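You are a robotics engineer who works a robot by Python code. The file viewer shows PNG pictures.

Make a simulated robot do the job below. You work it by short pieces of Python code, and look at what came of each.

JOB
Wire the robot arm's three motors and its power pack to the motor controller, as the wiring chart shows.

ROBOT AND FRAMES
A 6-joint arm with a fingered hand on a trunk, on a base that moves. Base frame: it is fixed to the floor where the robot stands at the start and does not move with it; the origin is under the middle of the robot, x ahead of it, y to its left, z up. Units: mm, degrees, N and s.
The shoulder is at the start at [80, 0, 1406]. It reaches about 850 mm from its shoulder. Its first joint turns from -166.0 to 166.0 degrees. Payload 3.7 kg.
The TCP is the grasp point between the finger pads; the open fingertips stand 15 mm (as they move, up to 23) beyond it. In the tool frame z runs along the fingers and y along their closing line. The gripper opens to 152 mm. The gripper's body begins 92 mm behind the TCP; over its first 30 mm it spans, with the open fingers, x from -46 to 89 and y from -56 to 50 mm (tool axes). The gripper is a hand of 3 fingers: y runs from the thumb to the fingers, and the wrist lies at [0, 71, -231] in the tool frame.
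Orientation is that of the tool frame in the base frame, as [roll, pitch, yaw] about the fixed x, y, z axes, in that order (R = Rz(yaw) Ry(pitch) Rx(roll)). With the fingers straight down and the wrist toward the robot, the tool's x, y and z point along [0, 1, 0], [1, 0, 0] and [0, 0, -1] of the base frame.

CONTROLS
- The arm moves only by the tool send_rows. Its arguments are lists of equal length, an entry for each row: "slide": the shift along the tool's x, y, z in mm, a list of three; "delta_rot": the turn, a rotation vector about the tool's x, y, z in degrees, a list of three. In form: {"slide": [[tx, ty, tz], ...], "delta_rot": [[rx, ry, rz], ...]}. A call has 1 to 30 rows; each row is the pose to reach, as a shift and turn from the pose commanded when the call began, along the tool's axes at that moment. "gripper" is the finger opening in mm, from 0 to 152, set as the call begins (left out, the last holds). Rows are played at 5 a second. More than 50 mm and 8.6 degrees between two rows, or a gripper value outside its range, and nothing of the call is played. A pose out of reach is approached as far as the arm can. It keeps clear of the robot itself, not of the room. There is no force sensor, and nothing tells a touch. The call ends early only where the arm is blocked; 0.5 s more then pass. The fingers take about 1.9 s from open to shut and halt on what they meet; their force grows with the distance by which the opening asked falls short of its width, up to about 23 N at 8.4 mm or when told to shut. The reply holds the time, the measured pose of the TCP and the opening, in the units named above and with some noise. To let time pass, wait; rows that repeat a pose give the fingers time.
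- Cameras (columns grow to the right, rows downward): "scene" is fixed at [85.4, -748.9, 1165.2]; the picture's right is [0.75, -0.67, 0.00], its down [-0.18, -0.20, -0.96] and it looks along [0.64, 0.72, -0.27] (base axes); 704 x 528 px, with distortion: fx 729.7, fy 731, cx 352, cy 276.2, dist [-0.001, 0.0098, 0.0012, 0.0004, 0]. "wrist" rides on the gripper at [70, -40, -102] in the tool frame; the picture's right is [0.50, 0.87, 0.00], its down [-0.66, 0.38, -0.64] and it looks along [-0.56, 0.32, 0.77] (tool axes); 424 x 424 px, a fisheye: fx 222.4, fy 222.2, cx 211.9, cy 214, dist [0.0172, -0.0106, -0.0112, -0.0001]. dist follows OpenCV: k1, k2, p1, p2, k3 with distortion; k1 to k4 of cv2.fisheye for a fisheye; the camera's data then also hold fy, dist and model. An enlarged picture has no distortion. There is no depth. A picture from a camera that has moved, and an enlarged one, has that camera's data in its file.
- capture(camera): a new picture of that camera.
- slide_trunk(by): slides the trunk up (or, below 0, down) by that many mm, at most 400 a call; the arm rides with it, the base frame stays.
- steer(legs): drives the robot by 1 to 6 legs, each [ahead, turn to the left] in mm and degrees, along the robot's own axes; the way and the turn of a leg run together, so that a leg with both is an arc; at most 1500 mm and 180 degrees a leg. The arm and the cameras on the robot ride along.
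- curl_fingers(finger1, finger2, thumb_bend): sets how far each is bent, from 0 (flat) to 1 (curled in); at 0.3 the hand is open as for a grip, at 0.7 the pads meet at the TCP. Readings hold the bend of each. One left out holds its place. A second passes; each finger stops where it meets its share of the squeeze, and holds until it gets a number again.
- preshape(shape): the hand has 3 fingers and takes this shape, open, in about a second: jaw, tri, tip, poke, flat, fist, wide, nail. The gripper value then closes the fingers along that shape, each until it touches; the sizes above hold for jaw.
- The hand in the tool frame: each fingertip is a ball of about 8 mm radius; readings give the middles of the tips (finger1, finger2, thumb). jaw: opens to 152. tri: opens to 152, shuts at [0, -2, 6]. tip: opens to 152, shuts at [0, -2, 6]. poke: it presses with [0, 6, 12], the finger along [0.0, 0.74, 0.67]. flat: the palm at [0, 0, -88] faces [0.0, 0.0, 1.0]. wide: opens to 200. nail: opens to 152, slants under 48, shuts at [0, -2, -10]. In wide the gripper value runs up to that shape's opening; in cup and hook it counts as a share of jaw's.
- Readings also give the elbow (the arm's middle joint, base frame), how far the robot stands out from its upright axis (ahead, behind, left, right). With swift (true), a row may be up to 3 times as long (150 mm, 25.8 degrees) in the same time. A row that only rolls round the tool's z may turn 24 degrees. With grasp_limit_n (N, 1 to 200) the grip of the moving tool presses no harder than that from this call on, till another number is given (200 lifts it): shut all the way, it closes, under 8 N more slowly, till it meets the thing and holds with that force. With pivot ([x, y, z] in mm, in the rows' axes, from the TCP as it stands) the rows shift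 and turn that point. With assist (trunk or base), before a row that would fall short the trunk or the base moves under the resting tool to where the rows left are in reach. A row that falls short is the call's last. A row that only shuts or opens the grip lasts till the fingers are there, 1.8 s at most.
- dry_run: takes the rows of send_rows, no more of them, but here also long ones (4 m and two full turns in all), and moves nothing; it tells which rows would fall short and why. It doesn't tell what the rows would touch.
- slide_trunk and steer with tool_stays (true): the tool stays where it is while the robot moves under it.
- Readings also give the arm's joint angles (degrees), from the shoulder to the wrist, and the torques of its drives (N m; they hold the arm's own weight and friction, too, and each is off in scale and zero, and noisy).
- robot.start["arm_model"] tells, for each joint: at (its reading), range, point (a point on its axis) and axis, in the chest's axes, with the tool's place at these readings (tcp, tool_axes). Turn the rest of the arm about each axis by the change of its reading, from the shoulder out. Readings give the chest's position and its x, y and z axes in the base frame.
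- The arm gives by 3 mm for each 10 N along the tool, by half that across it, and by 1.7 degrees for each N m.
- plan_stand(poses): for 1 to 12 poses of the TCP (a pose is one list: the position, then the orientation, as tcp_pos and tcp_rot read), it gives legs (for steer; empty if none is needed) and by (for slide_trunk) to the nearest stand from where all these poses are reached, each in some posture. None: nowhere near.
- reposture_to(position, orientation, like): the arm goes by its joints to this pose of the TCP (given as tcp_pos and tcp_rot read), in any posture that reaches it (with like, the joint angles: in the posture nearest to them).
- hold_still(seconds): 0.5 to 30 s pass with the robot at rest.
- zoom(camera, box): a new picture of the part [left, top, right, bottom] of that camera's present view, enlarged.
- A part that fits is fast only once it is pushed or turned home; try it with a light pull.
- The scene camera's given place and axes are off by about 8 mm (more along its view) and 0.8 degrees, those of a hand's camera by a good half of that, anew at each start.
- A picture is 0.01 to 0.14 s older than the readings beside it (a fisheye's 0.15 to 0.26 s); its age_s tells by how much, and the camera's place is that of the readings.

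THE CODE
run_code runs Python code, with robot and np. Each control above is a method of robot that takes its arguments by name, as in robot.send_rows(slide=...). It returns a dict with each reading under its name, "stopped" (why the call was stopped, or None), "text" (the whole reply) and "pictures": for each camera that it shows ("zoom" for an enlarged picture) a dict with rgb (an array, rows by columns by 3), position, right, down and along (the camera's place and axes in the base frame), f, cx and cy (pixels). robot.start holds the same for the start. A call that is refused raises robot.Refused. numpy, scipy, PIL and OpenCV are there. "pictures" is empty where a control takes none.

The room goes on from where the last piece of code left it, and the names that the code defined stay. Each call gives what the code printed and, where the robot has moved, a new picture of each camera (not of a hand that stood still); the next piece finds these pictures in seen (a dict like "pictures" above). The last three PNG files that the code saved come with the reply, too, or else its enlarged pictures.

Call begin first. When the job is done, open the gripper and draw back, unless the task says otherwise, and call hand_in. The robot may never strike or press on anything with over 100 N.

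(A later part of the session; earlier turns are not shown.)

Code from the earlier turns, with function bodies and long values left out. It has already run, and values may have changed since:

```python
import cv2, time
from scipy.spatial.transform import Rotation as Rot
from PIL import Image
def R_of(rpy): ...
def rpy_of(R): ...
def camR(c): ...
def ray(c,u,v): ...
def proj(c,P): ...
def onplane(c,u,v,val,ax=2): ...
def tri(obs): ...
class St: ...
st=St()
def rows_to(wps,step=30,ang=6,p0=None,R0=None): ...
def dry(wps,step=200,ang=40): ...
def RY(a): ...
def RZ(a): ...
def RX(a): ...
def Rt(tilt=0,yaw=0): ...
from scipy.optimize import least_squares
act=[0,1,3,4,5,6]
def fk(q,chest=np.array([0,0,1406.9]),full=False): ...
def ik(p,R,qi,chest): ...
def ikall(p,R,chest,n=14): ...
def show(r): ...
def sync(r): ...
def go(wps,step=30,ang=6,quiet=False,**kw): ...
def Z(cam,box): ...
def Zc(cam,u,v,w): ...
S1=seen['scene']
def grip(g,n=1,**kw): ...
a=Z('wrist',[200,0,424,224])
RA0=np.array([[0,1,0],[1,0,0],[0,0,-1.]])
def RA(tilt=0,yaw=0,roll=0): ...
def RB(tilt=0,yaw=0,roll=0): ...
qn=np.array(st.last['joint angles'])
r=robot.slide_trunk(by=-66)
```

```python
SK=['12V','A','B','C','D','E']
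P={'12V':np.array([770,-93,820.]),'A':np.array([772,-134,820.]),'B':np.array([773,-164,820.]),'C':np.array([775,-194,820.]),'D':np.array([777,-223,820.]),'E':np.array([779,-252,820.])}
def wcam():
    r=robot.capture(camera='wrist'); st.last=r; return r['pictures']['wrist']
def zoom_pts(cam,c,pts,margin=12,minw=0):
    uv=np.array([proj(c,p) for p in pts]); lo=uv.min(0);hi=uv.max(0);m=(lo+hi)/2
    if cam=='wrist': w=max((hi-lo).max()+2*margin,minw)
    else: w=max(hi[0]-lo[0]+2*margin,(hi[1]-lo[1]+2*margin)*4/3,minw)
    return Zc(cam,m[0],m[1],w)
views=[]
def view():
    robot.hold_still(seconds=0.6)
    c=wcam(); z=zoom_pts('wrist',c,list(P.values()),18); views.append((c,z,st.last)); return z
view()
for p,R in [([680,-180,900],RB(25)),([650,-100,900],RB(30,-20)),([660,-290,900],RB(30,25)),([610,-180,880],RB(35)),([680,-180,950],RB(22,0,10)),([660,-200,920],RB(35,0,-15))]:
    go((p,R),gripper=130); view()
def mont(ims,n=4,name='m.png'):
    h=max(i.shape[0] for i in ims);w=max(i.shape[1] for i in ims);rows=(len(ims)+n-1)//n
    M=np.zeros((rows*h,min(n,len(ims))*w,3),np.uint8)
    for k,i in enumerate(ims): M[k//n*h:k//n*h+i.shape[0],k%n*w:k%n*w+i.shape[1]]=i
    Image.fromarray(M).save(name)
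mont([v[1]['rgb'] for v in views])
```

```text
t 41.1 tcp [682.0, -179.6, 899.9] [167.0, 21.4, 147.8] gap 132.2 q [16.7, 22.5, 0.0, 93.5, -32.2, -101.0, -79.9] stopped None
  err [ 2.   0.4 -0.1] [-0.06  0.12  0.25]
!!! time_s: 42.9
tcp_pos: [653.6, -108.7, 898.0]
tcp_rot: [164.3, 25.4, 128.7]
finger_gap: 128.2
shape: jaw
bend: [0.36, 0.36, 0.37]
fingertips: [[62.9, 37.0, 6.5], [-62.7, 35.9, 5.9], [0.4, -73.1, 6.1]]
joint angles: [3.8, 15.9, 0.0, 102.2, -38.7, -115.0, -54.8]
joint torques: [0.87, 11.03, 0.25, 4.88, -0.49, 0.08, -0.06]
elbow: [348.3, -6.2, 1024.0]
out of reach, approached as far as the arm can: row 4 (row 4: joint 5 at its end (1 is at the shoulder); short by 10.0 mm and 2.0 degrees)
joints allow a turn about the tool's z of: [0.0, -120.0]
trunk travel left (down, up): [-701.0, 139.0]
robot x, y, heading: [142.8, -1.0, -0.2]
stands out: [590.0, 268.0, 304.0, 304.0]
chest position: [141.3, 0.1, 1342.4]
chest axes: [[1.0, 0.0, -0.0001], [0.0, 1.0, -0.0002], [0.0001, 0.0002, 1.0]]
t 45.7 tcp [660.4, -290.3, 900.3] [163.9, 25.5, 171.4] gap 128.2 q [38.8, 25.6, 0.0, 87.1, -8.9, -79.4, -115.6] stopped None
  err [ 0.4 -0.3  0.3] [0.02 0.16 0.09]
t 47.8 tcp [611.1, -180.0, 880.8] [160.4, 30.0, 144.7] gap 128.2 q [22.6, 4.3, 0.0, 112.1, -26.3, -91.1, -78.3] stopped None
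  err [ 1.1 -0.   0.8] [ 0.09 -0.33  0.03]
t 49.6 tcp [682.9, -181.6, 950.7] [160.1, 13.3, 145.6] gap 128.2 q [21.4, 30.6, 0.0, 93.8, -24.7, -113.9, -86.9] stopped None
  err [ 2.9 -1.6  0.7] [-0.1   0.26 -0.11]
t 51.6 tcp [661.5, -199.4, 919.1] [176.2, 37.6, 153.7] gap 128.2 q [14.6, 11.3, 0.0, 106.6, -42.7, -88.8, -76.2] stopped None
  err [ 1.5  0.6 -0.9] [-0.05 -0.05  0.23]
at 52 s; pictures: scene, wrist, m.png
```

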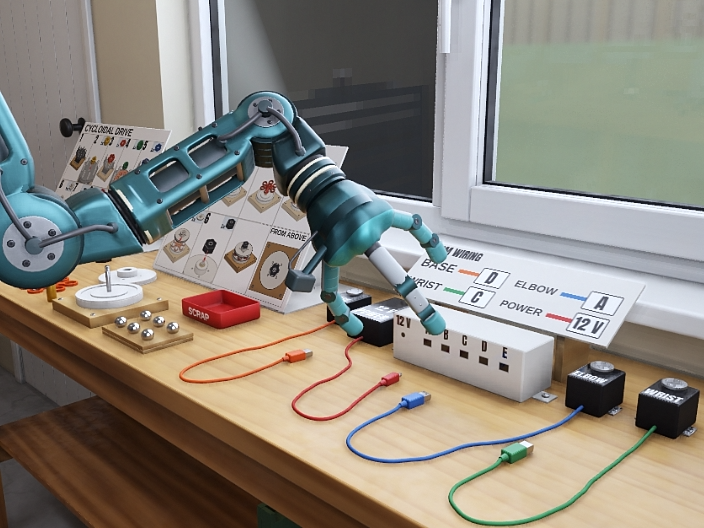

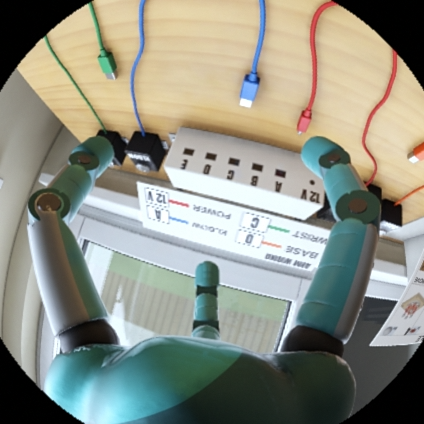

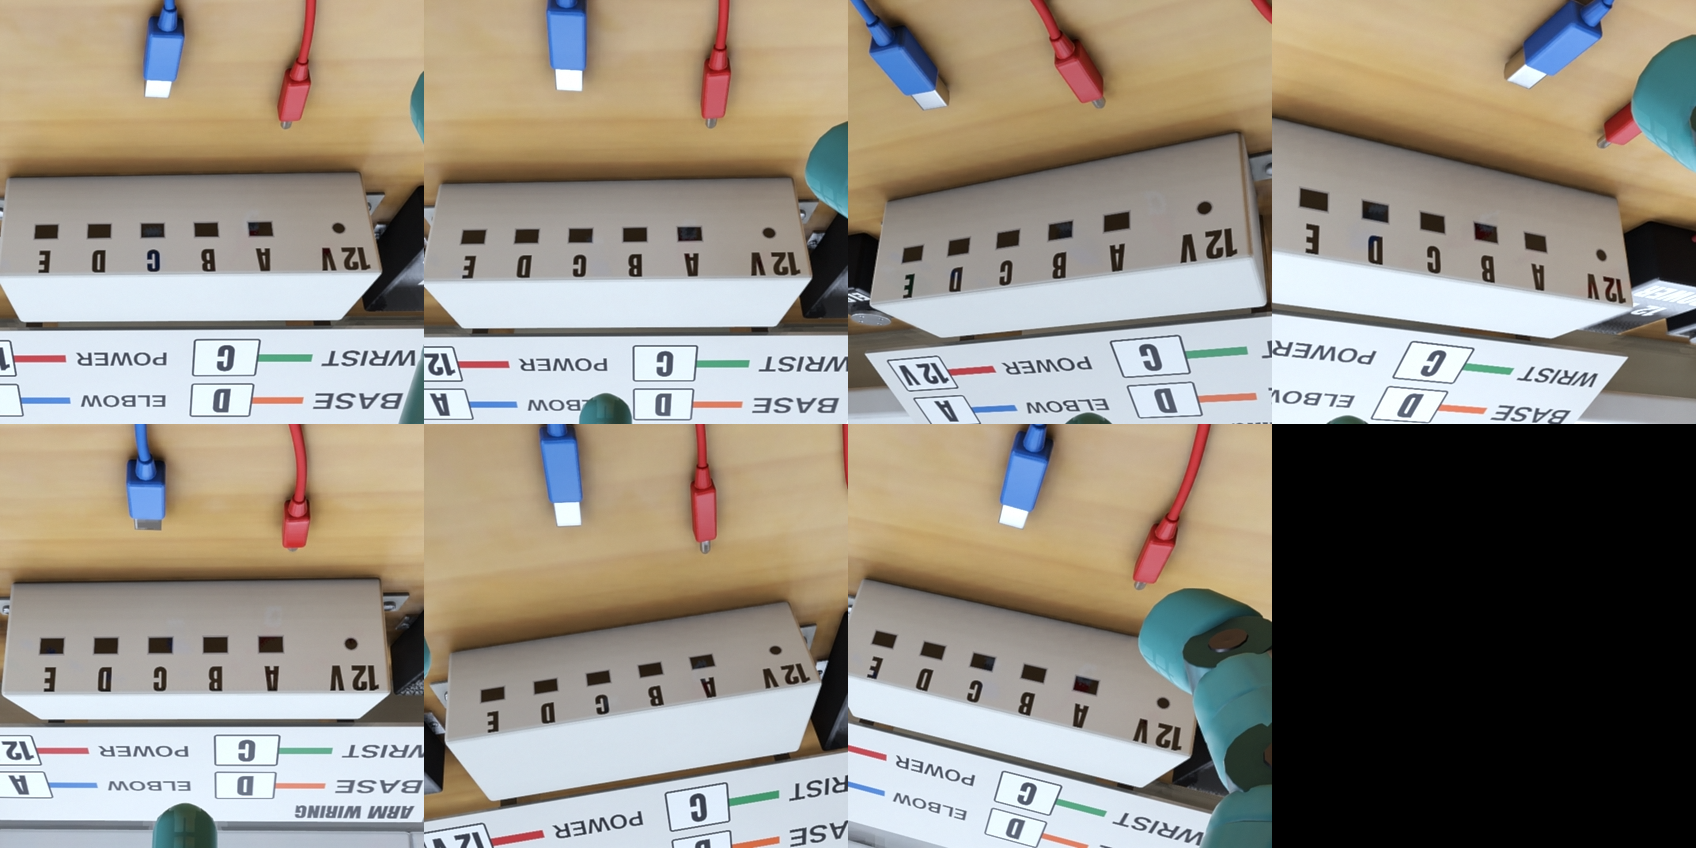

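```python
def blob(img,u,v,rad=9,win=22):
    g=img.astype(float).mean(2);u=int(round(u));v=int(round(v))
    x0,y0=max(u-win,0),max(v-win,0);sub=g[y0:v+win+1,x0:u+win+1]
    bg=np.percentile(sub,70);fg=np.percentile(g[v-2:v+3,u-2:u+3],50)
    m=(sub<(bg+fg)/2).astype(np.uint8);n,lab=cv2.connectedComponents(m,connectivity=4);l=lab[v-y0,u-x0]
    if l==0: return None
    mm=cv2.dilate((lab==l).astype(np.uint8),np.ones((3,3),np.uint8))>0
    w=np.clip((bg-sub)/(bg-fg)*1.4-0.2,0,1)*mm;yy,xx=np.mgrid[:sub.shape[0],:sub.shape[1]]
    return np.array([(w*xx).sum()/w.sum()+x0,(w*yy).sum()/w.sum()+y0,w.sum()])
ini=[[(339,228),(260,229),(206,229),(152,230),(99,231),(46,232)],
[(769,233),(690,234),(635,234),(580,235),(526,236),(473,236)],
[(1204,208),(1116,222),(1060,231),(1007,239),(959,247),(913,254)],
[(1601,255),(1535,242),(1486,232),(1432,222),(1375,211),(1313,199)],
[(351,644),(271,644),(215,645),(160,645),(106,646),(52,646)],
[(775,650),(702,662),(650,670),(598,678),(545,686),(492,694)],
[(1163,703),(1086,685),(1034,674),(982,662),(932,651),(883,639)]]
obs=[]
for i,(c,z,r) in enumerate(views):
    for j,(u,v) in enumerate(ini[i]):
        b=blob(z['rgb'],u%424,v%424); obs.append((i,j,b[0],b[1]))
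def corr(z,c,h):
    # apply mount correction h (in axes of the whole wrist camera c) to picture z
    Rc=camR(c);D=Rc@Rot.from_rotvec(np.radians(h[3:])).as_matrix()@Rc.T
    o=dict(z);o['position']=z['position']+Rc@h[:3]
    for k in('right','down','along'):o[k]=D@z[k]
    return o
def res(x):
    h=x[:6];Q=x[6:].reshape(-1,3);cs=[corr(z,c,h) for c,z,r in views]
    return np.r_[np.concatenate([proj(cs[i],Q[j])-[u,v] for i,j,u,v in obs]),h[:3]/4*.7,h[3:]/.5*.7]
s=least_squares(res,np.r_[np.zeros(6),np.array([P[k] for k in SK]).ravel()])
H=s.x[:6];Q=s.x[6:].reshape(-1,3);print(H);print(Q);print(np.diff(Q,axis=0))
print(s.fun[:-6].reshape(7,6,2).mean(1),s.fun[:-6].std())
print(np.sqrt(np.diag(np.linalg.inv(s.jac.T@s.jac)))[:12])
for c,z,r in views: 
    Rr=R_of(r['tcp_rot']);print(Rr.T@(c['position']-r['tcp_pos']),z['position']-c['position'],z['f'])
```

```text
[ 7.15 -0.57 -2.18 -0.14 -0.97 -0.34]
[[ 776.62  -94.74  820.85]
 [ 777.92 -137.35  820.97]
 [ 778.84 -167.08  821.  ]
 [ 779.77 -196.81  821.12]
 [ 780.65 -226.53  821.19]
 [ 781.48 -256.22  821.3 ]]
[[  1.3  -42.61   0.12]
 [  0.92 -29.73   0.04]
 [  0.93 -29.73   0.11]
 [  0.88 -29.72   0.08]
 [  0.84 -29.69   0.11]]
[[-1.01 -0.19]
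 [ 0.08  0.31]
 [ 0.18 -0.01]
 [-0.1  -0.27]
 [ 0.41  0.81]
 [ 0.11 -0.54]
 [ 0.35 -0.08]] 0.4595517049964694
[1.47 1.23 1.28 0.23 0.23 0.22 0.86 1.   0.99 0.81 0.98 0.94]
Traceback (most recent call last):
  File "code14", line 36, in <module>
    Rr=R_of(r['tcp_rot']);print(Rr.T@(c['position']-r['tcp_pos']),z['position']-c['position'],z['f'])
            ~^^^^^^^^^^^
KeyError: 'tcp_rot'
at 52 s; pictures: none, as the robot has not moved
```

```python
for k,q in zip(SK,Q): P[k]=q.copy()
def wview(pts,margin=10,minw=71):
    c=wcam(); cc=corr(c,c,H); z=zoom_pts('wrist',cc,pts,margin,minw); o=corr(z,c,H); o['raw']=(z,c); return o
def big(c,name,k=2,pts=None,grid=True):
    im=cv2.resize(c['rgb'],None,fx=k,fy=k,interpolation=cv2.INTER_CUBIC)
    if pts is not None:
        for p in pts:
            u=(proj(c,p)+.5)*k-.5; cv2.circle(im,(int(round(u[0]*8)),int(round(u[1]*8))),16,(255,255,0),1,cv2.LINE_AA,3)
    if name: Image.fromarray(im).save(name)
    return im
PB=np.array([685,-196,786.]);PR=np.array([697,-137,786.])
pv=[]
for p,R in [([715,-196,875],RB(20)),([690,-270,870],RB(20,35)),([690,-140,872],RB(20,-20))]:
    go((p,R),gripper=130); robot.hold_still(seconds=.6); pv.append((wview([PB],minw=72),wview([PR],minw=72)))
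mont([big(v[0],None,1) for v in pv]+[big(v[1],None,1) for v in pv],3)
```

```text
t 53.5 tcp [716.3, -197.2, 873.4] [169.5, 16.9, 148.6] gap 128.2 q [16.8, 31.8, 0.0, 73.1, -32.9, -95.6, -77.0] stopped None
  err [ 1.3 -1.2 -1.6] [0.32 0.19 0.22]
t 55.9 tcp [691.8, -270.2, 868.6] [169.6, 17.4, -176.5] gap 128.2 q [31.9, 31.1, 0.0, 73.1, -15.2, -73.8, -120.4] stopped None
  err [ 1.8 -0.2 -1.4] [ 0.09 -0.17  0.09]
t 58.8 tcp [691.5, -140.7, 873.2] [169.6, 17.3, 128.2] gap 128.2 q [8.6, 28.5, 0.0, 78.5, -35.6, -112.8, -54.7] stopped None
  err [ 1.5 -0.7  1.2] [-0.   -0.11 -0.21]
at 59 s; pictures: scene, wrist, m.png
```

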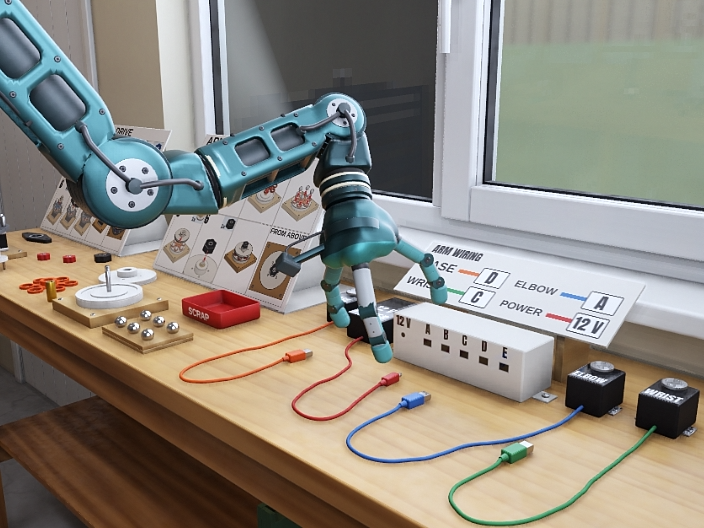

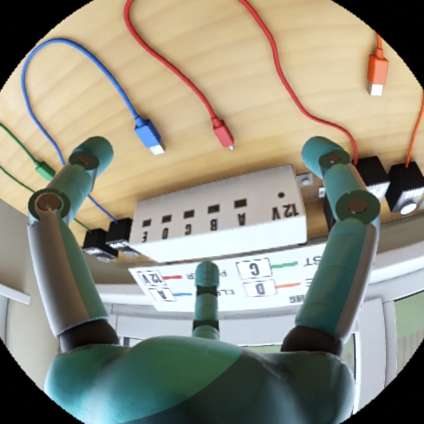

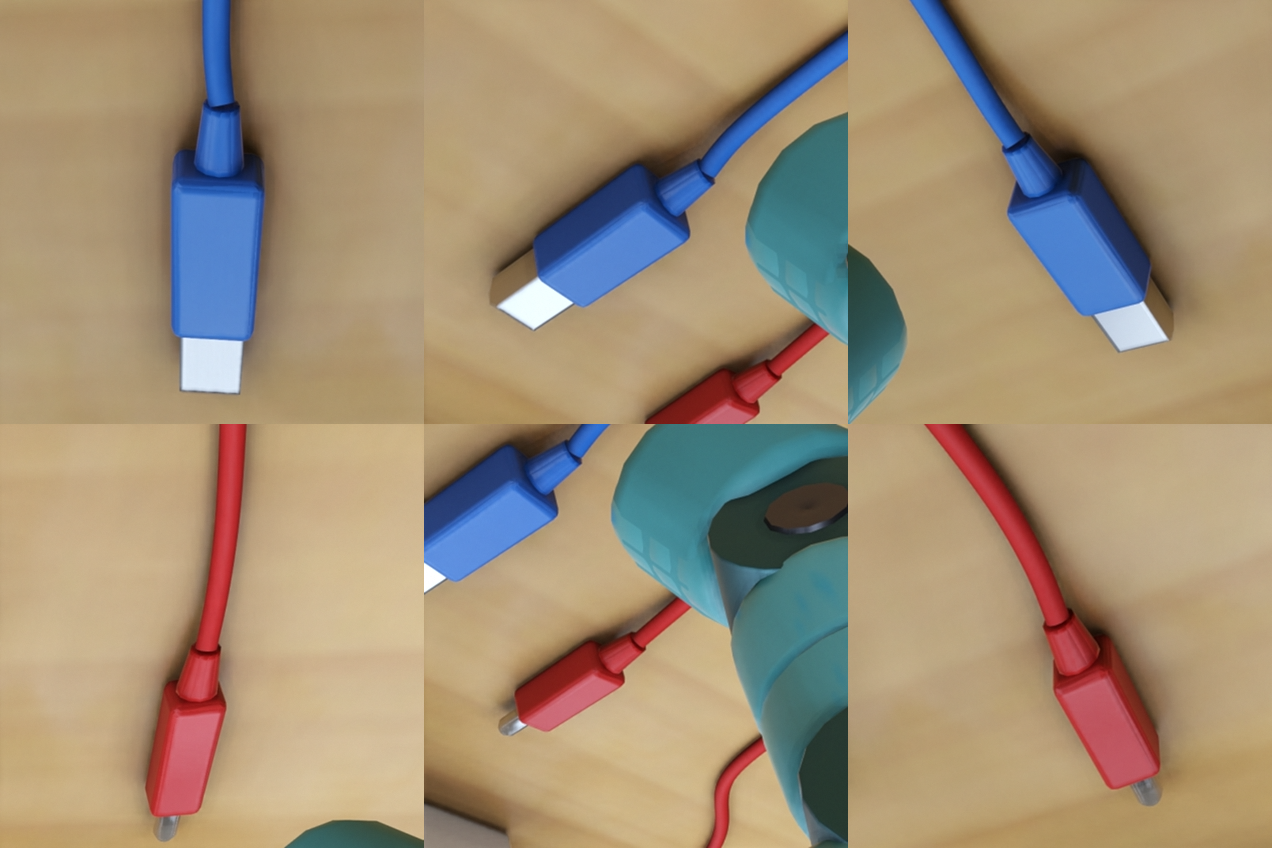

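```python
b0,b1,b2=[v[0] for v in pv]; r0,r1,r2=[v[1] for v in pv]
def T3(cs,*pts): 
    Pq,e=tri([(c,u%424,v%424) for c,(u,v) in zip(cs,pts)]); print(Pq,e); return Pq
cs=[b0,b1,b2]
n1=T3(cs,(180,391),(497,306),(1120,352)); n2=T3(cs,(241,394),(534,331),(1169,340))
f1=T3(cs,(173,337),(538,277),(1086,317)); f2=T3(cs,(253,341),(584,308),(1146,300))
k1=T3(cs,(172,185),(643,200),(1007,212)); k2=T3(cs,(264,189),(691,237),(1076,193))
sr=T3(cs,(221,105),(707,170),(1017,143))
print('nose w',np.linalg.norm(n1-n2),'body w',np.linalg.norm(f1-f2),np.linalg.norm(k1-k2),'len',np.linalg.norm(f1+f2-k1-k2)/2,'nose',((n1+n2-f1-f2)/2))
cs=[r0,r1,r2]
f1=T3(cs,(160,814),(519,711),(1111,791)); f2=T3(cs,(200,814),(546,731),(1153,773))
k1=T3(cs,(175,708),(596,668),(1055,688)); k2=T3(cs,(226,706),(623,686),(1105,670))
T3(cs,(166,833),(505,728),(1152,797))
print('body w',np.linalg.norm(f1-f2),np.linalg.norm(k1-k2),'len',np.linalg.norm(f1+f2-k1-k2)/2)
# socket size
c,z,r=views[4]; zz=corr(z,c,H)
for i,j,u,v in obs:
    if i==4: 
        b=blob(z['rgb'],u,v); 
        e=[onplane(zz,u+du,v+dv,Q[j][0],0) for du,dv in((0,0),(1,0),(0,1))]
        print(SK[j],'area mm2',b[2]*np.linalg.norm(np.cross(e[1]-e[0],e[2]-e[0])))
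zc=wview([P['A']],minw=72); big(zc,'a.png',2,[P['A'],P['B'],P['12V']])
zsb=Zc('scene',410,392,80)
```

```text
[ 709.16 -203.13  790.24] [1.06 0.15 0.92]
[ 709.86 -191.72  790.34] [1.06 0.24 1.1 ]
[ 698.01 -203.48  791.24] [0.9  0.14 0.76]
[ 698.59 -189.64  791.42] [1.14 0.25 1.11]
[ 673.71 -202.29  790.89] [0.95 0.22 1.15]
[ 674.38 -188.17  791.15] [0.92 0.3  1.04]
[ 665.29 -194.63  786.39] [0.78 0.16 0.83]
nose w 11.433937856477327 body w 13.856875123686995 14.141945339529627 len 24.29241202794594 nose [11.21 -0.86 -1.04]
[ 725.56 -136.15  788.67] [2.24 1.59 1.15]
[ 723.95 -127.7   790.74] [1.76 0.67 1.46]
[ 701.36 -138.72  789.38] [1.04 0.38 1.  ]
[ 700.47 -129.51  790.6 ] [0.92 0.79 1.32]
[ 733.66 -130.92  785.57] [1.02 0.35 0.95]
body w 8.847685526904387 9.327047663661657 len 23.94347340222048
12V area mm2 34.974263493303454
A area mm2 120.96187774476624
B area mm2 118.93138094527183
C area mm2 118.5495516386778
D area mm2 119.70010968839885
E area mm2 118.51086097749725
at 59 s; pictures: a.png
```

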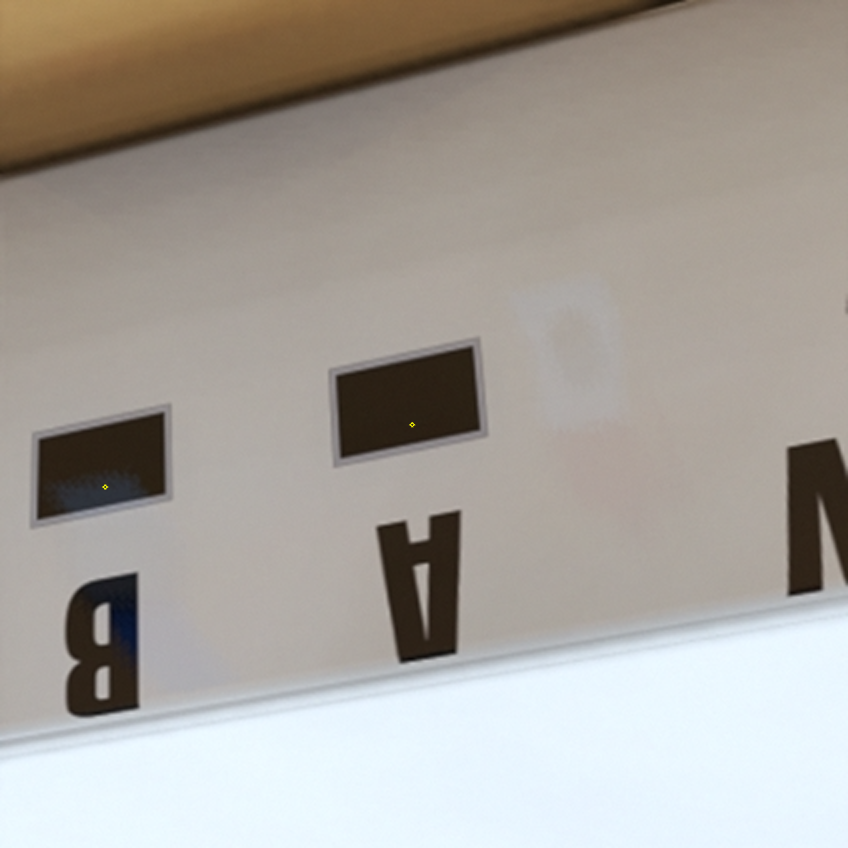

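```python
def view2():
    robot.hold_still(seconds=0.8)
    c=wcam(); z=zoom_pts('wrist',corr(c,c,H),list(P.values()),14); views.append((c,z,None)); i=len(views)-1
    zz=corr(z,c,H)
    for j,k in enumerate(SK):
        u,v=proj(zz,P[k])
        if not(8<u<416 and 8<v<416): continue
        g=cv2.blur(z['rgb'].astype(float).mean(2),(5,5));u0,v0=int(u),int(v);sub=g[v0-6:v0+7,u0-6:u0+7];a_,b_=np.unravel_index(sub.argmin(),sub.shape)
        b=blob(z['rgb'],u0-6+b_,v0-6+a_,win=30)
        if b is not None and np.hypot(b[0]-u,b[1]-v)<12 and b[2]<900: obs.append((i,j,b[0],b[1]))
view2()
for p,R in [([700,-170,870],RB(25,0)),([670,-180,850],RB(25,0)),([680,-250,870],RB(20,30)),([640,-200,900],RB(8,0)),([620,-330,900],RB(25,-15)),([670,-190,900],RB(45,0))]:
    print(dry([(p,R)],40,8)[:60])
    go((p,R),gripper=130); view2()
ims=[]
for i in range(7,len(views)):
    im=views[i][1]['rgb'].copy()
    for o in obs:
        if o[0]==i: cv2.circle(im,(int(o[2]),int(o[3])),2,(255,255,0),-1)
    ims.append(im)
mont(ims)
```

```text
every row is in reach
fingertips at the last pose, as now be
t 61.6 tcp [700.9, -171.7, 870.2] [167.0, 21.3, 147.7] gap 128.2 q [14.8, 23.9, 0.0, 84.6, -32.2, -95.7, -74.2] stopped None
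  err [ 0.9 -1.7  0.2] [-0.01  0.2   0.15]
every row is in reach
fingertips at the last pose, as now be
t 63.1 tcp [670.4, -181.1, 850.6] [166.9, 21.4, 147.7] gap 128.2 q [17.2, 18.8, 0.0, 88.5, -31.5, -93.3, -75.5] stopped None
  err [ 0.4 -1.1  0.6] [0.02 0.07 0.19]
every row is in reach
fingertips at the last pose, as now be
t 65.7 tcp [681.6, -251.3, 870.4] [169.5, 17.3, 178.5] gap 128.2 q [29.6, 27.5, 0.0, 79.4, -18.6, -78.5, -114.4] stopped None
  err [ 1.6 -1.3  0.4] [ 0.18 -0.08  0.12]
every row is in reach
fingertips at the last pose, as now be
t 68.1 tcp [641.6, -202.0, 900.8] [175.7, 7.0, 149.7] gap 128.2 q [18.5, 28.3, 0.0, 86.0, -39.2, -110.7, -91.4] stopped None
  err [ 1.6 -2.   0.8] [ 0.2  -0.21 -0.02]
every row is in reach
fingertips at the last pose, as now be
t 70.4 tcp [619.6, -330.4, 899.4] [166.4, 21.3, 132.3] gap 128.2 q [36.1, 26.1, 0.0, 87.7, -30.4, -97.3, -81.8] stopped None
  err [-0.4 -0.4 -0.6] [ 0.42 -0.21 -0.03]
every row is in reach
fingertips at the last pose, as now be
t 72.6 tcp [671.1, -191.7, 899.5] [153.3, 37.8, 140.8] gap 128.2 q [22.7, 8.7, 0.0, 106.1, -23.1, -82.1, -72.6] stopped None
  err [ 1.1 -1.7 -0.5] [ 0.06 -0.1   0.11]
at 73 s; pictures: scene, wrist, m.png
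```

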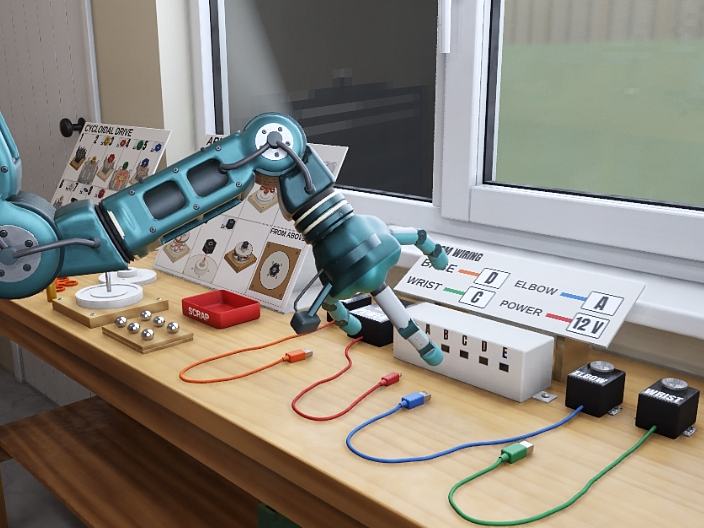

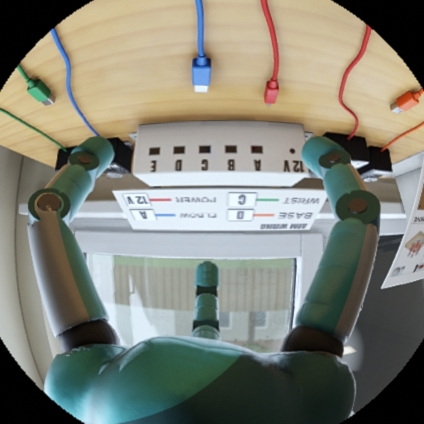

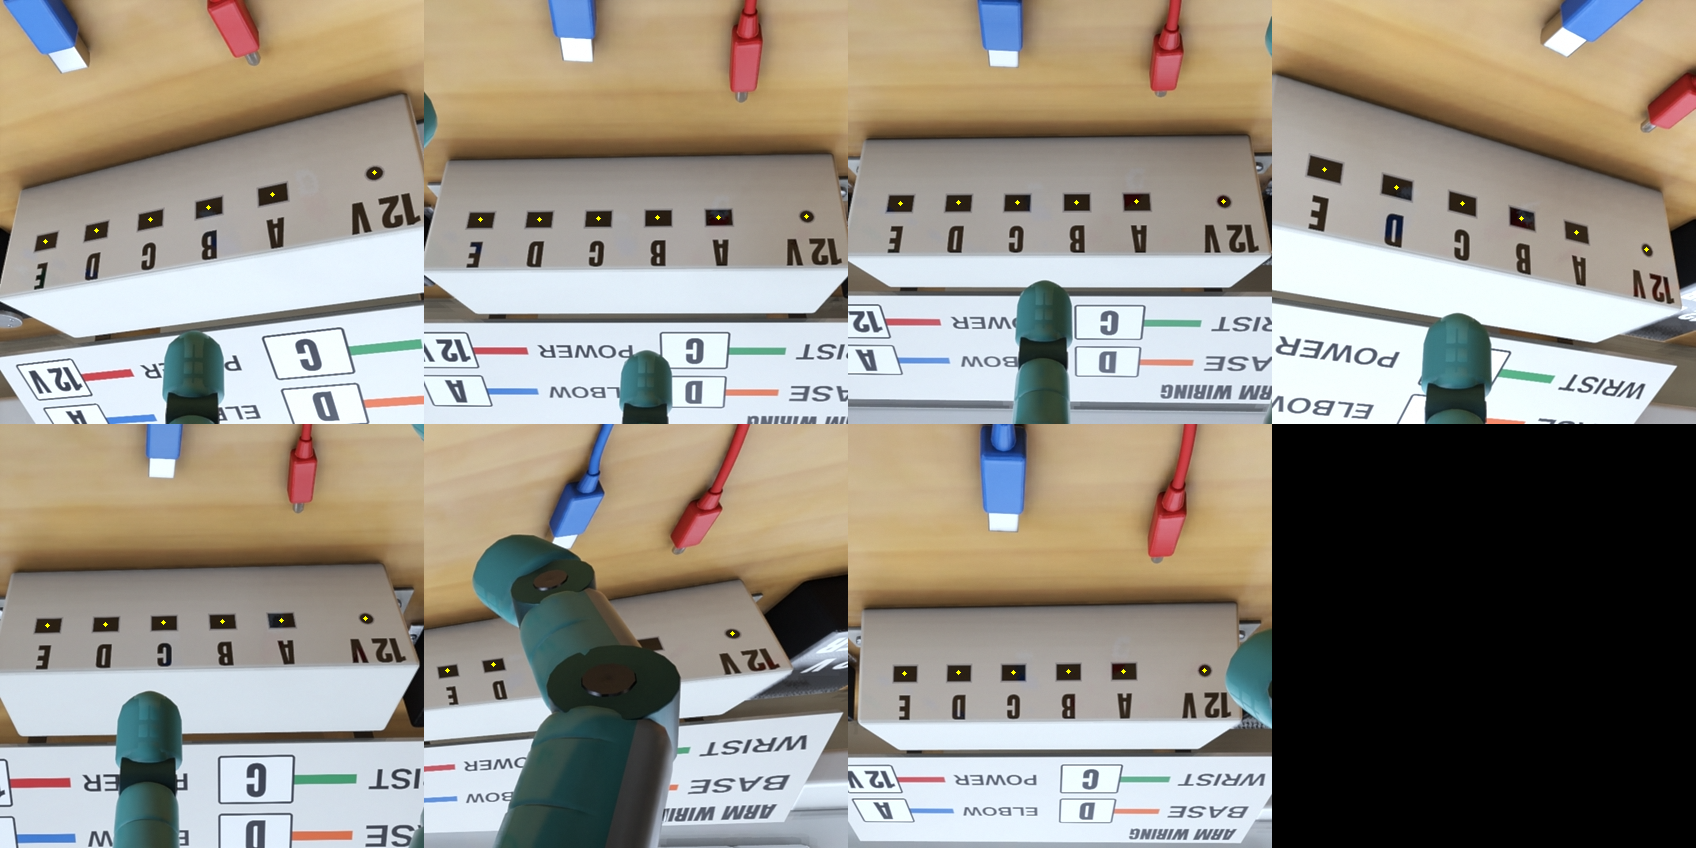

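```python
V=[(c,z) for c,z,r in views]; O=list(obs)
for b,pts in zip((b0,b1,b2),([(180,391),(241,394)],[(497,306),(534,331)],[(1120,352),(1169,340)])):
    z,c=b['raw'];V.append((c,z))
    for j,(u,v) in enumerate(pts): O.append((len(V)-1,6+j,u%424,v%424))
# nose corners in the socket views
for i,pts in {1:[(556,90),(582,90)],7:[(65,73),(89,65)],8:[(563,61),(593,60)],9:[(989,66),(1018,66)],11:[(149,477),(174,477)],13:[(989,531),(1018,531)]}.items():
    for j,(u,v) in enumerate(pts): O.append((i,6+j,u%424,v%424))
nV=len(V)
def res(x):
    h=x[:6];Qq=x[6:30].reshape(-1,3);e=x[30:].reshape(-1,6);cs=[corr(z,c,h+e[i]) for i,(c,z) in enumerate(V)]
    return np.r_[np.concatenate([(proj(cs[i],Qq[j])-[u,v])/(0.25 if j<6 else 1.) for i,j,u,v in O]),h[:3]/4,h[3:]/.5,(e[:,:3]/.4).ravel(),(e[:,3:]/.12).ravel()]
s=least_squares(res,np.r_[H,Q.ravel(),n1,n2,np.zeros(nV*6)])
H=s.x[:6];Q8=s.x[6:30].reshape(-1,3);print(H);print(Q8);print(np.diff(Q8[:6],axis=0))
print(s.x[30:].reshape(-1,6));print('rms',s.fun[:2*len(O)].std())
print(np.sqrt(np.diag(np.linalg.inv(s.jac.T@s.jac)))[:12])
rr=[robot.hold_still(seconds=.5) for _ in range(6)]
print(np.array([r['tcp_pos']+r['tcp_rot'] for r in rr]))
```

```text
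[ 2.38 -1.12 -6.62 -0.07  0.12 -0.55]
[[ 772.08  -93.61  820.77]
 [ 774.35 -136.43  820.65]
 [ 775.91 -166.37  820.53]
 [ 777.48 -196.32  820.49]
 [ 779.01 -226.29  820.41]
 [ 780.48 -256.24  820.36]
 [ 707.55 -204.21  789.35]
 [ 707.88 -192.64  789.34]]
[[  2.27 -42.82  -0.12]
 [  1.57 -29.94  -0.12]
 [  1.57 -29.95  -0.04]
 [  1.53 -29.97  -0.08]
 [  1.46 -29.95  -0.05]]
[[-0.39 -0.07 -0.31  0.05 -0.15  0.03]
 [ 0.3  -0.13  0.12  0.04  0.1   0.02]
 [-0.12 -0.18 -0.15  0.07 -0.08 -0.04]
 [ 0.11 -0.05  0.1  -0.    0.    0.07]
 [-0.06  0.05  0.43 -0.04 -0.02  0.03]
 [ 0.17 -0.21 -0.12  0.1   0.06  0.03]
 [ 0.2   0.13  0.3  -0.08  0.04  0.02]
 [ 0.21  0.46 -0.27 -0.13  0.07 -0.02]
 [-0.5   0.03  0.3  -0.01 -0.15 -0.03]
 [-0.27  0.29 -0.43 -0.12 -0.11 -0.06]
 [ 0.2  -0.18 -0.08  0.08  0.07 -0.  ]
 [-0.06  0.14  0.27 -0.04 -0.02 -0.03]
 [-0.31 -0.09 -0.25  0.05  0.02 -0.06]
 [-0.07 -0.3  -0.05  0.07 -0.01  0.  ]
 [ 0.24 -0.2  -0.04  0.06  0.07  0.03]
 [ 0.04  0.05 -0.   -0.01  0.02 -0.01]
 [ 0.33  0.26  0.13 -0.1   0.12  0.  ]]
rms 0.3504150619787065
[0.89 0.84 0.86 0.13 0.15 0.17 0.71 0.7  0.97 0.62 0.71 0.94]
[[ 671.5 -191.4  899.2  153.2   37.8  140.7]
 [ 671.4 -191.3  899.2  153.2   37.8  140.7]
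 [ 671.4 -191.3  899.2  153.2   37.8  140.7]
 [ 671.4 -191.3  899.2  153.2   37.8  140.7]
 [ 671.4 -191.3  899.2  153.2   37.8  140.7]
 [ 671.4 -191.3  899.2  153.2   37.8  140.7]]
at 76 s; pictures: scene, wrist
```

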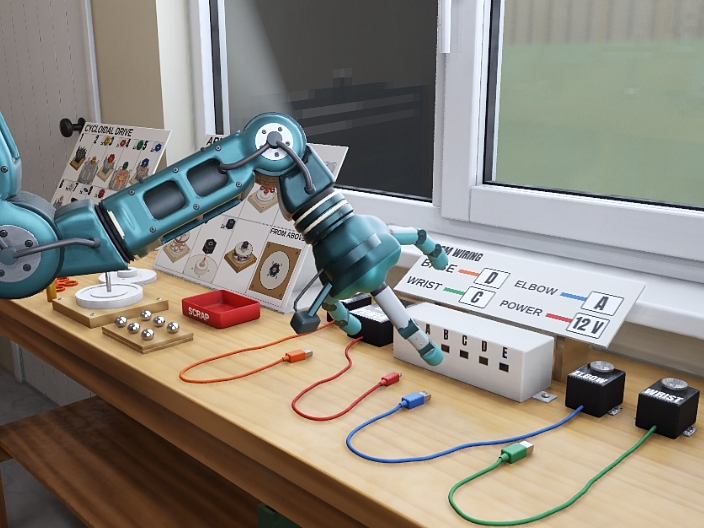

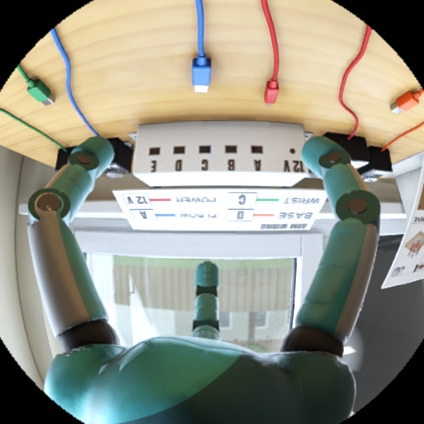

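```python
for k,q in zip(SK,Q8): P[k]=q.copy()
YAW=2.93; AXV=RZ(YAW)@np.array([1.,0,0]); LAT=RZ(YAW)@np.array([0,1.,0]); UP=np.array([0,0,1.])
go(([640,-60,900],RB(25,20)))
robot.hold_still(seconds=.5)
zs=Zc('scene',455,365,130)
def curl(**k):
    r=robot.curl_fingers(**k); st.last=r; print(k,r['bend'],r['fingertips'],r['finger_gap']); return r
ims=[]
for k in (dict(finger2=0.0,finger1=.5,thumb_bend=.5),dict(finger2=0.15),dict(finger2=1.0),dict(finger1=.65,thumb_bend=.65),dict(finger2=.85),dict(finger2=.35)):
    curl(**k); r=robot.hold_still(seconds=1.); print('   ',r['bend'],r['fingertips'])
    a=wcam()['rgb']; b=Zc('scene',300,275,180)['rgb']; ims.append(np.vstack([a,cv2.resize(b,(424,318))]))
mont(ims,3); big(zs,'a.png',1)
```

```text
t 77.9 tcp [641.7, -61.0, 899.5] [166.8, 21.7, 167.7] gap 128.2 q [4.5, 10.9, 0.0, 111.4, -30.2, -102.7, -88.9] stopped None
  err [ 1.7 -1.  -0.5] [ 0.02 -0.24  0.23]
{'finger2': 0.0, 'finger1': 0.5, 'thumb_bend': 0.5} [0.5, 0.07, 0.5] [[40.1, 22.9, 5.8], [-95.6, 55.6, -10.5], [-0.7, -45.1, 5.3]] 64.4
    [0.5, 0.0, 0.43] [[40.1, 22.9, 5.8], [-98.9, 57.1, -12.8], [-0.7, -45.1, 5.3]]
{'finger2': 0.15} [0.5, 0.14, 0.5] [[40.1, 22.9, 5.8], [-88.4, 51.2, -2.7], [-0.7, -45.1, 5.3]] 63.9
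    [0.5, 0.14, 0.49] [[40.1, 22.9, 5.8], [-88.4, 51.2, -2.7], [0.2, -46.5, 6.5]]
{'finger2': 1.0} [0.5, 0.48, 0.5] [[40.1, 22.9, 5.8], [-41.5, 23.9, 10.7], [0.2, -46.5, 6.5]] 64.8
    [0.5, 0.77, 0.5] [[40.1, 22.9, 5.8], [1.5, -0.9, -5.6], [0.2, -46.5, 6.5]]
{'finger1': 0.65, 'thumb_bend': 0.65} [0.65, 0.97, 0.66] [[15.2, 10.0, 6.0], [20.2, -11.2, -41.3], [0.8, -13.8, 1.8]] 12.5
    [0.65, 1.0, 0.66] [[15.2, 10.0, 6.0], [18.4, -10.5, -47.7], [-0.3, -10.5, -0.4]]
{'finger2': 0.85} [0.65, 0.87, 0.66] [[15.2, 10.0, 6.0], [14.2, -8.0, -23.4], [-0.3, -10.5, -0.4]] 11.0
    [0.65, 0.85, 0.66] [[15.2, 10.0, 6.0], [13.4, -7.3, -17.9], [-0.3, -10.5, -0.4]]
{'finger2': 0.35} [0.65, 0.62, 0.65] [[15.2, 10.0, 6.0], [-20.9, 11.5, 8.0], [0.8, -16.0, 5.1]] 14.9
    [0.65, 0.37, 0.65] [[15.2, 10.0, 6.0], [-61.6, 36.0, 8.0], [0.3, -16.9, 6.3]]
at 91 s; pictures: scene, wrist, m.png, a.png
```

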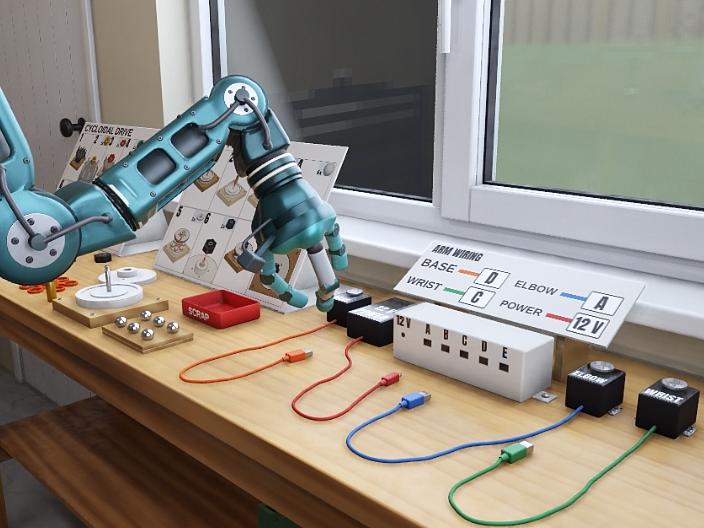

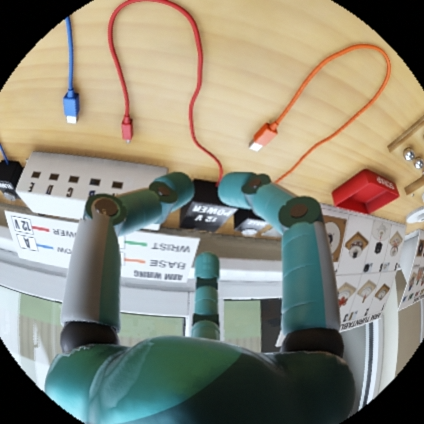

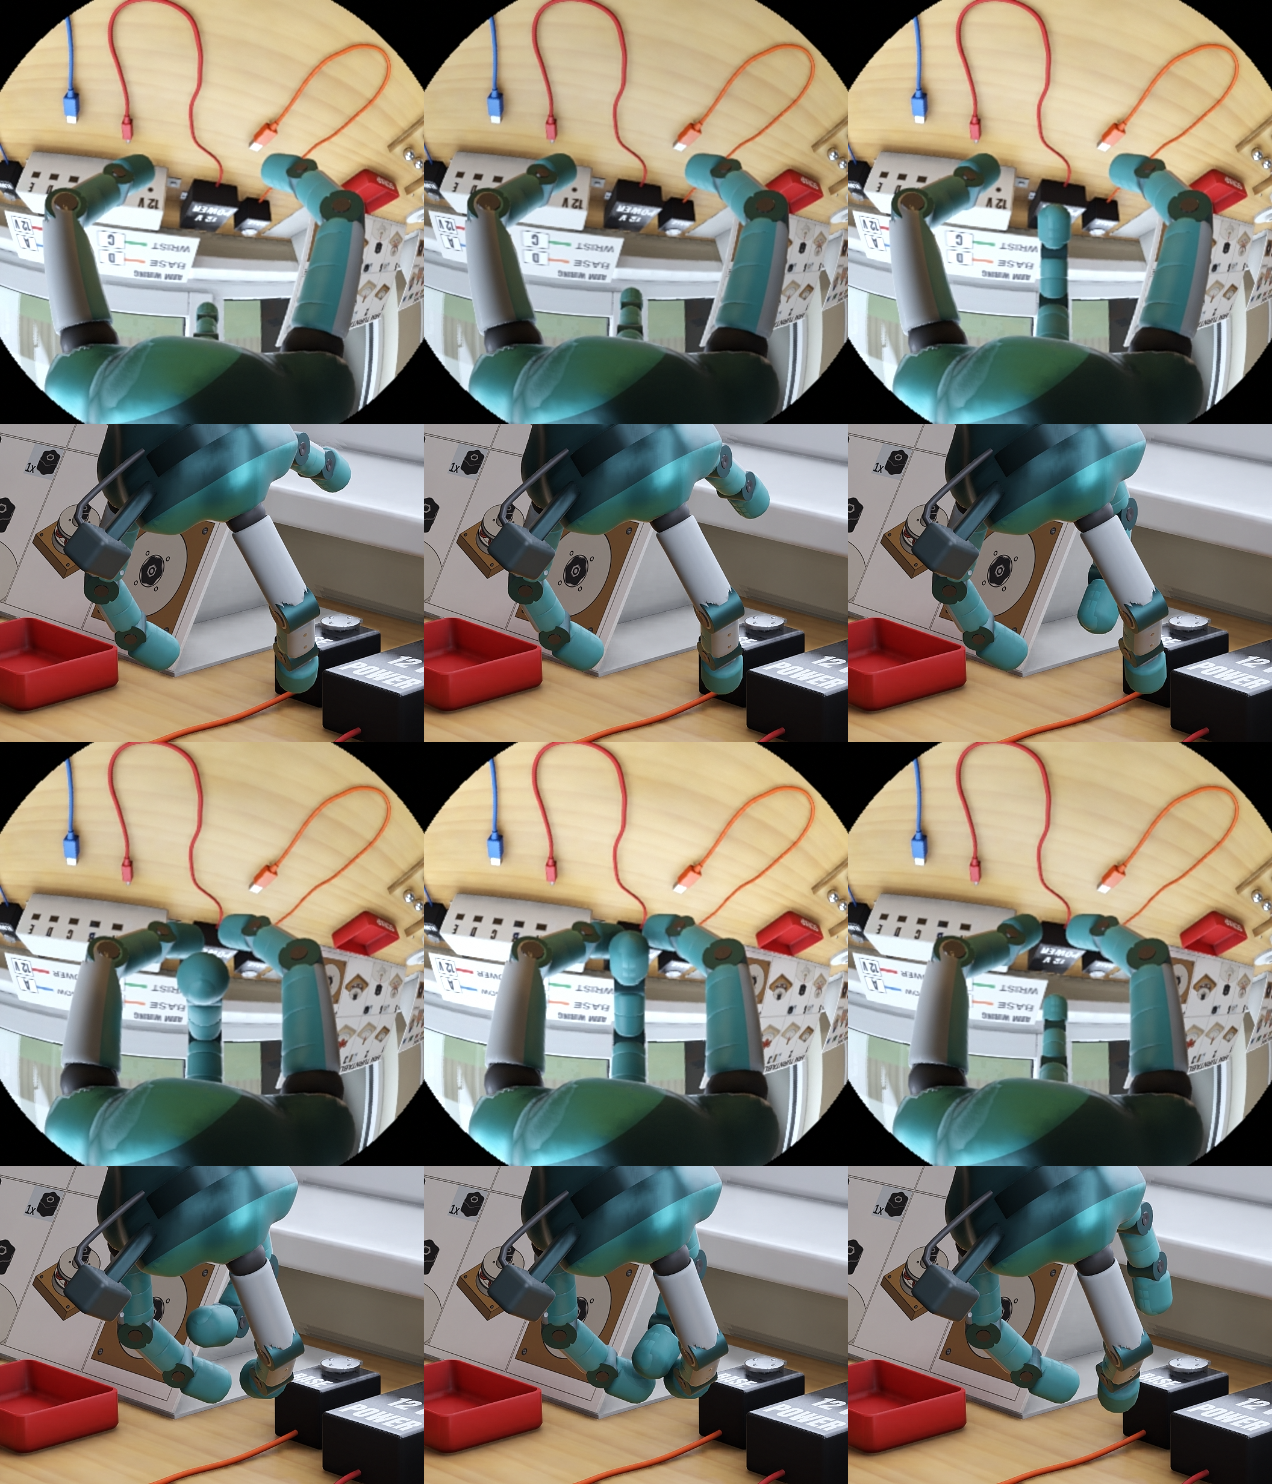

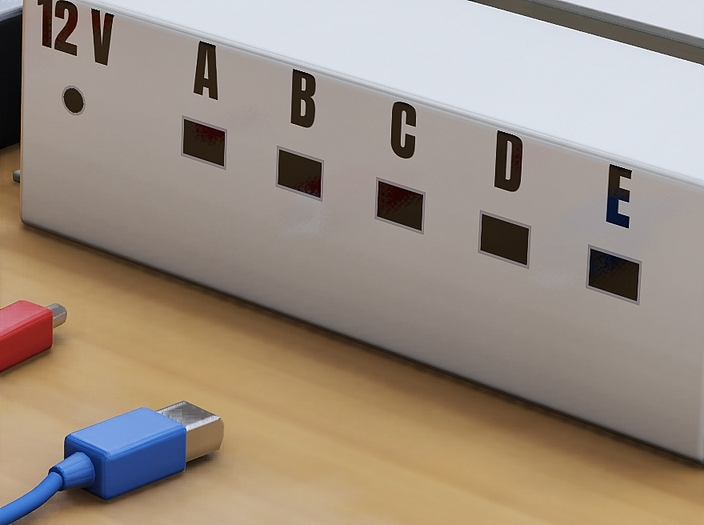

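```python
curl(finger2=0.15)
so=[]
for k,(u,v) in zip(SK,[(73,100),(204,142),(299,173),(400,205),(504,239),(614,275)]):
    b=blob(zs['rgb'],u,v,win=40); so.append((P[k],b[:2],.3)); print(k,b)
so+= [(Q8[6],np.array([221,417.]),1.5),(Q8[7],np.array([184,401.]),1.5)]
def rs(h):
    c=corr(zs,S1,h); return np.r_[np.concatenate([(proj(c,p)-uv)/sg/3 for p,uv,sg in so]),h[:3]/8,h[3:]/.8]
s=least_squares(rs,np.zeros(6));HS=s.x;print(HS,s.fun)
def sview(pts,margin=12,minw=118):
    z=zoom_pts('scene',corr(S1,S1,HS),pts,margin,minw); return corr(z,S1,HS)
Sc=corr(S1,S1,HS)
v2=corr(views[2][1],views[2][0],H); v3=corr(views[3][1],views[3][0],H)
print('chart low right',tri([(Sc,606,350),(v2,865-848,353)]))
print('chart low left',tri([(Sc,394,289),(v3,1627-1272,357)]))
cw=corr(views[0][0],views[0][0],H)
print('chart top right',tri([(Sc,645,283),(cw,148,274)]))
print('ctl top back right',tri([(Sc,554,337),(v2,946-848,337)]))
print('ctl front bottom right',tri([(Sc,521.5,402),(v2,887-848,201)]))
print('ctl front top right',tri([(Sc,524.5,351.5),(v2,870-848,301)]))
```

```text
{'finger2': 0.15} [0.65, 0.16, 0.65] [[15.2, 10.0, 6.0], [-87.1, 50.9, -2.5], [0.3, -16.9, 6.3]] 16.1
12V [ 73.06 100.01 380.71]
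A [ 203.57  142.15 1432.37]
B [ 299.33  173.09 1528.8 ]
C [ 399.56  205.23 1627.53]
D [ 504.06  238.98 1738.67]
E [ 613.34  274.27 1862.75]
[1.54 2.79 1.94 0.42 0.25 0.06] [ 0.07 -0.05 -0.06 -0.15  0.06 -0.02 -0.07 -0.02 -0.01  0.05 -0.15  0.03  0.37  0.38  0.43  0.35  0.19  0.35  0.24  0.53  0.32  0.08]
chart low right (array([ 859.68, -344.8 ,  850.1 ]), array([2.18, 2.18]))
chart low left (array([842.07,  -5.75, 853.05]), array([0.24, 0.24]))
chart top right (array([ 950.33, -340.24,  912.34]), array([0.33, 0.33]))
ctl top back right (array([ 854.56, -276.52,  847.05]), array([0.1, 0.1]))
ctl front bottom right (array([ 784.94, -281.68,  781.57]), array([0.28, 0.28]))
ctl front top right (array([ 784.22, -281.57,  846.13]), array([1.03, 1.03]))
at 92 s; pictures: scene, wrist
```

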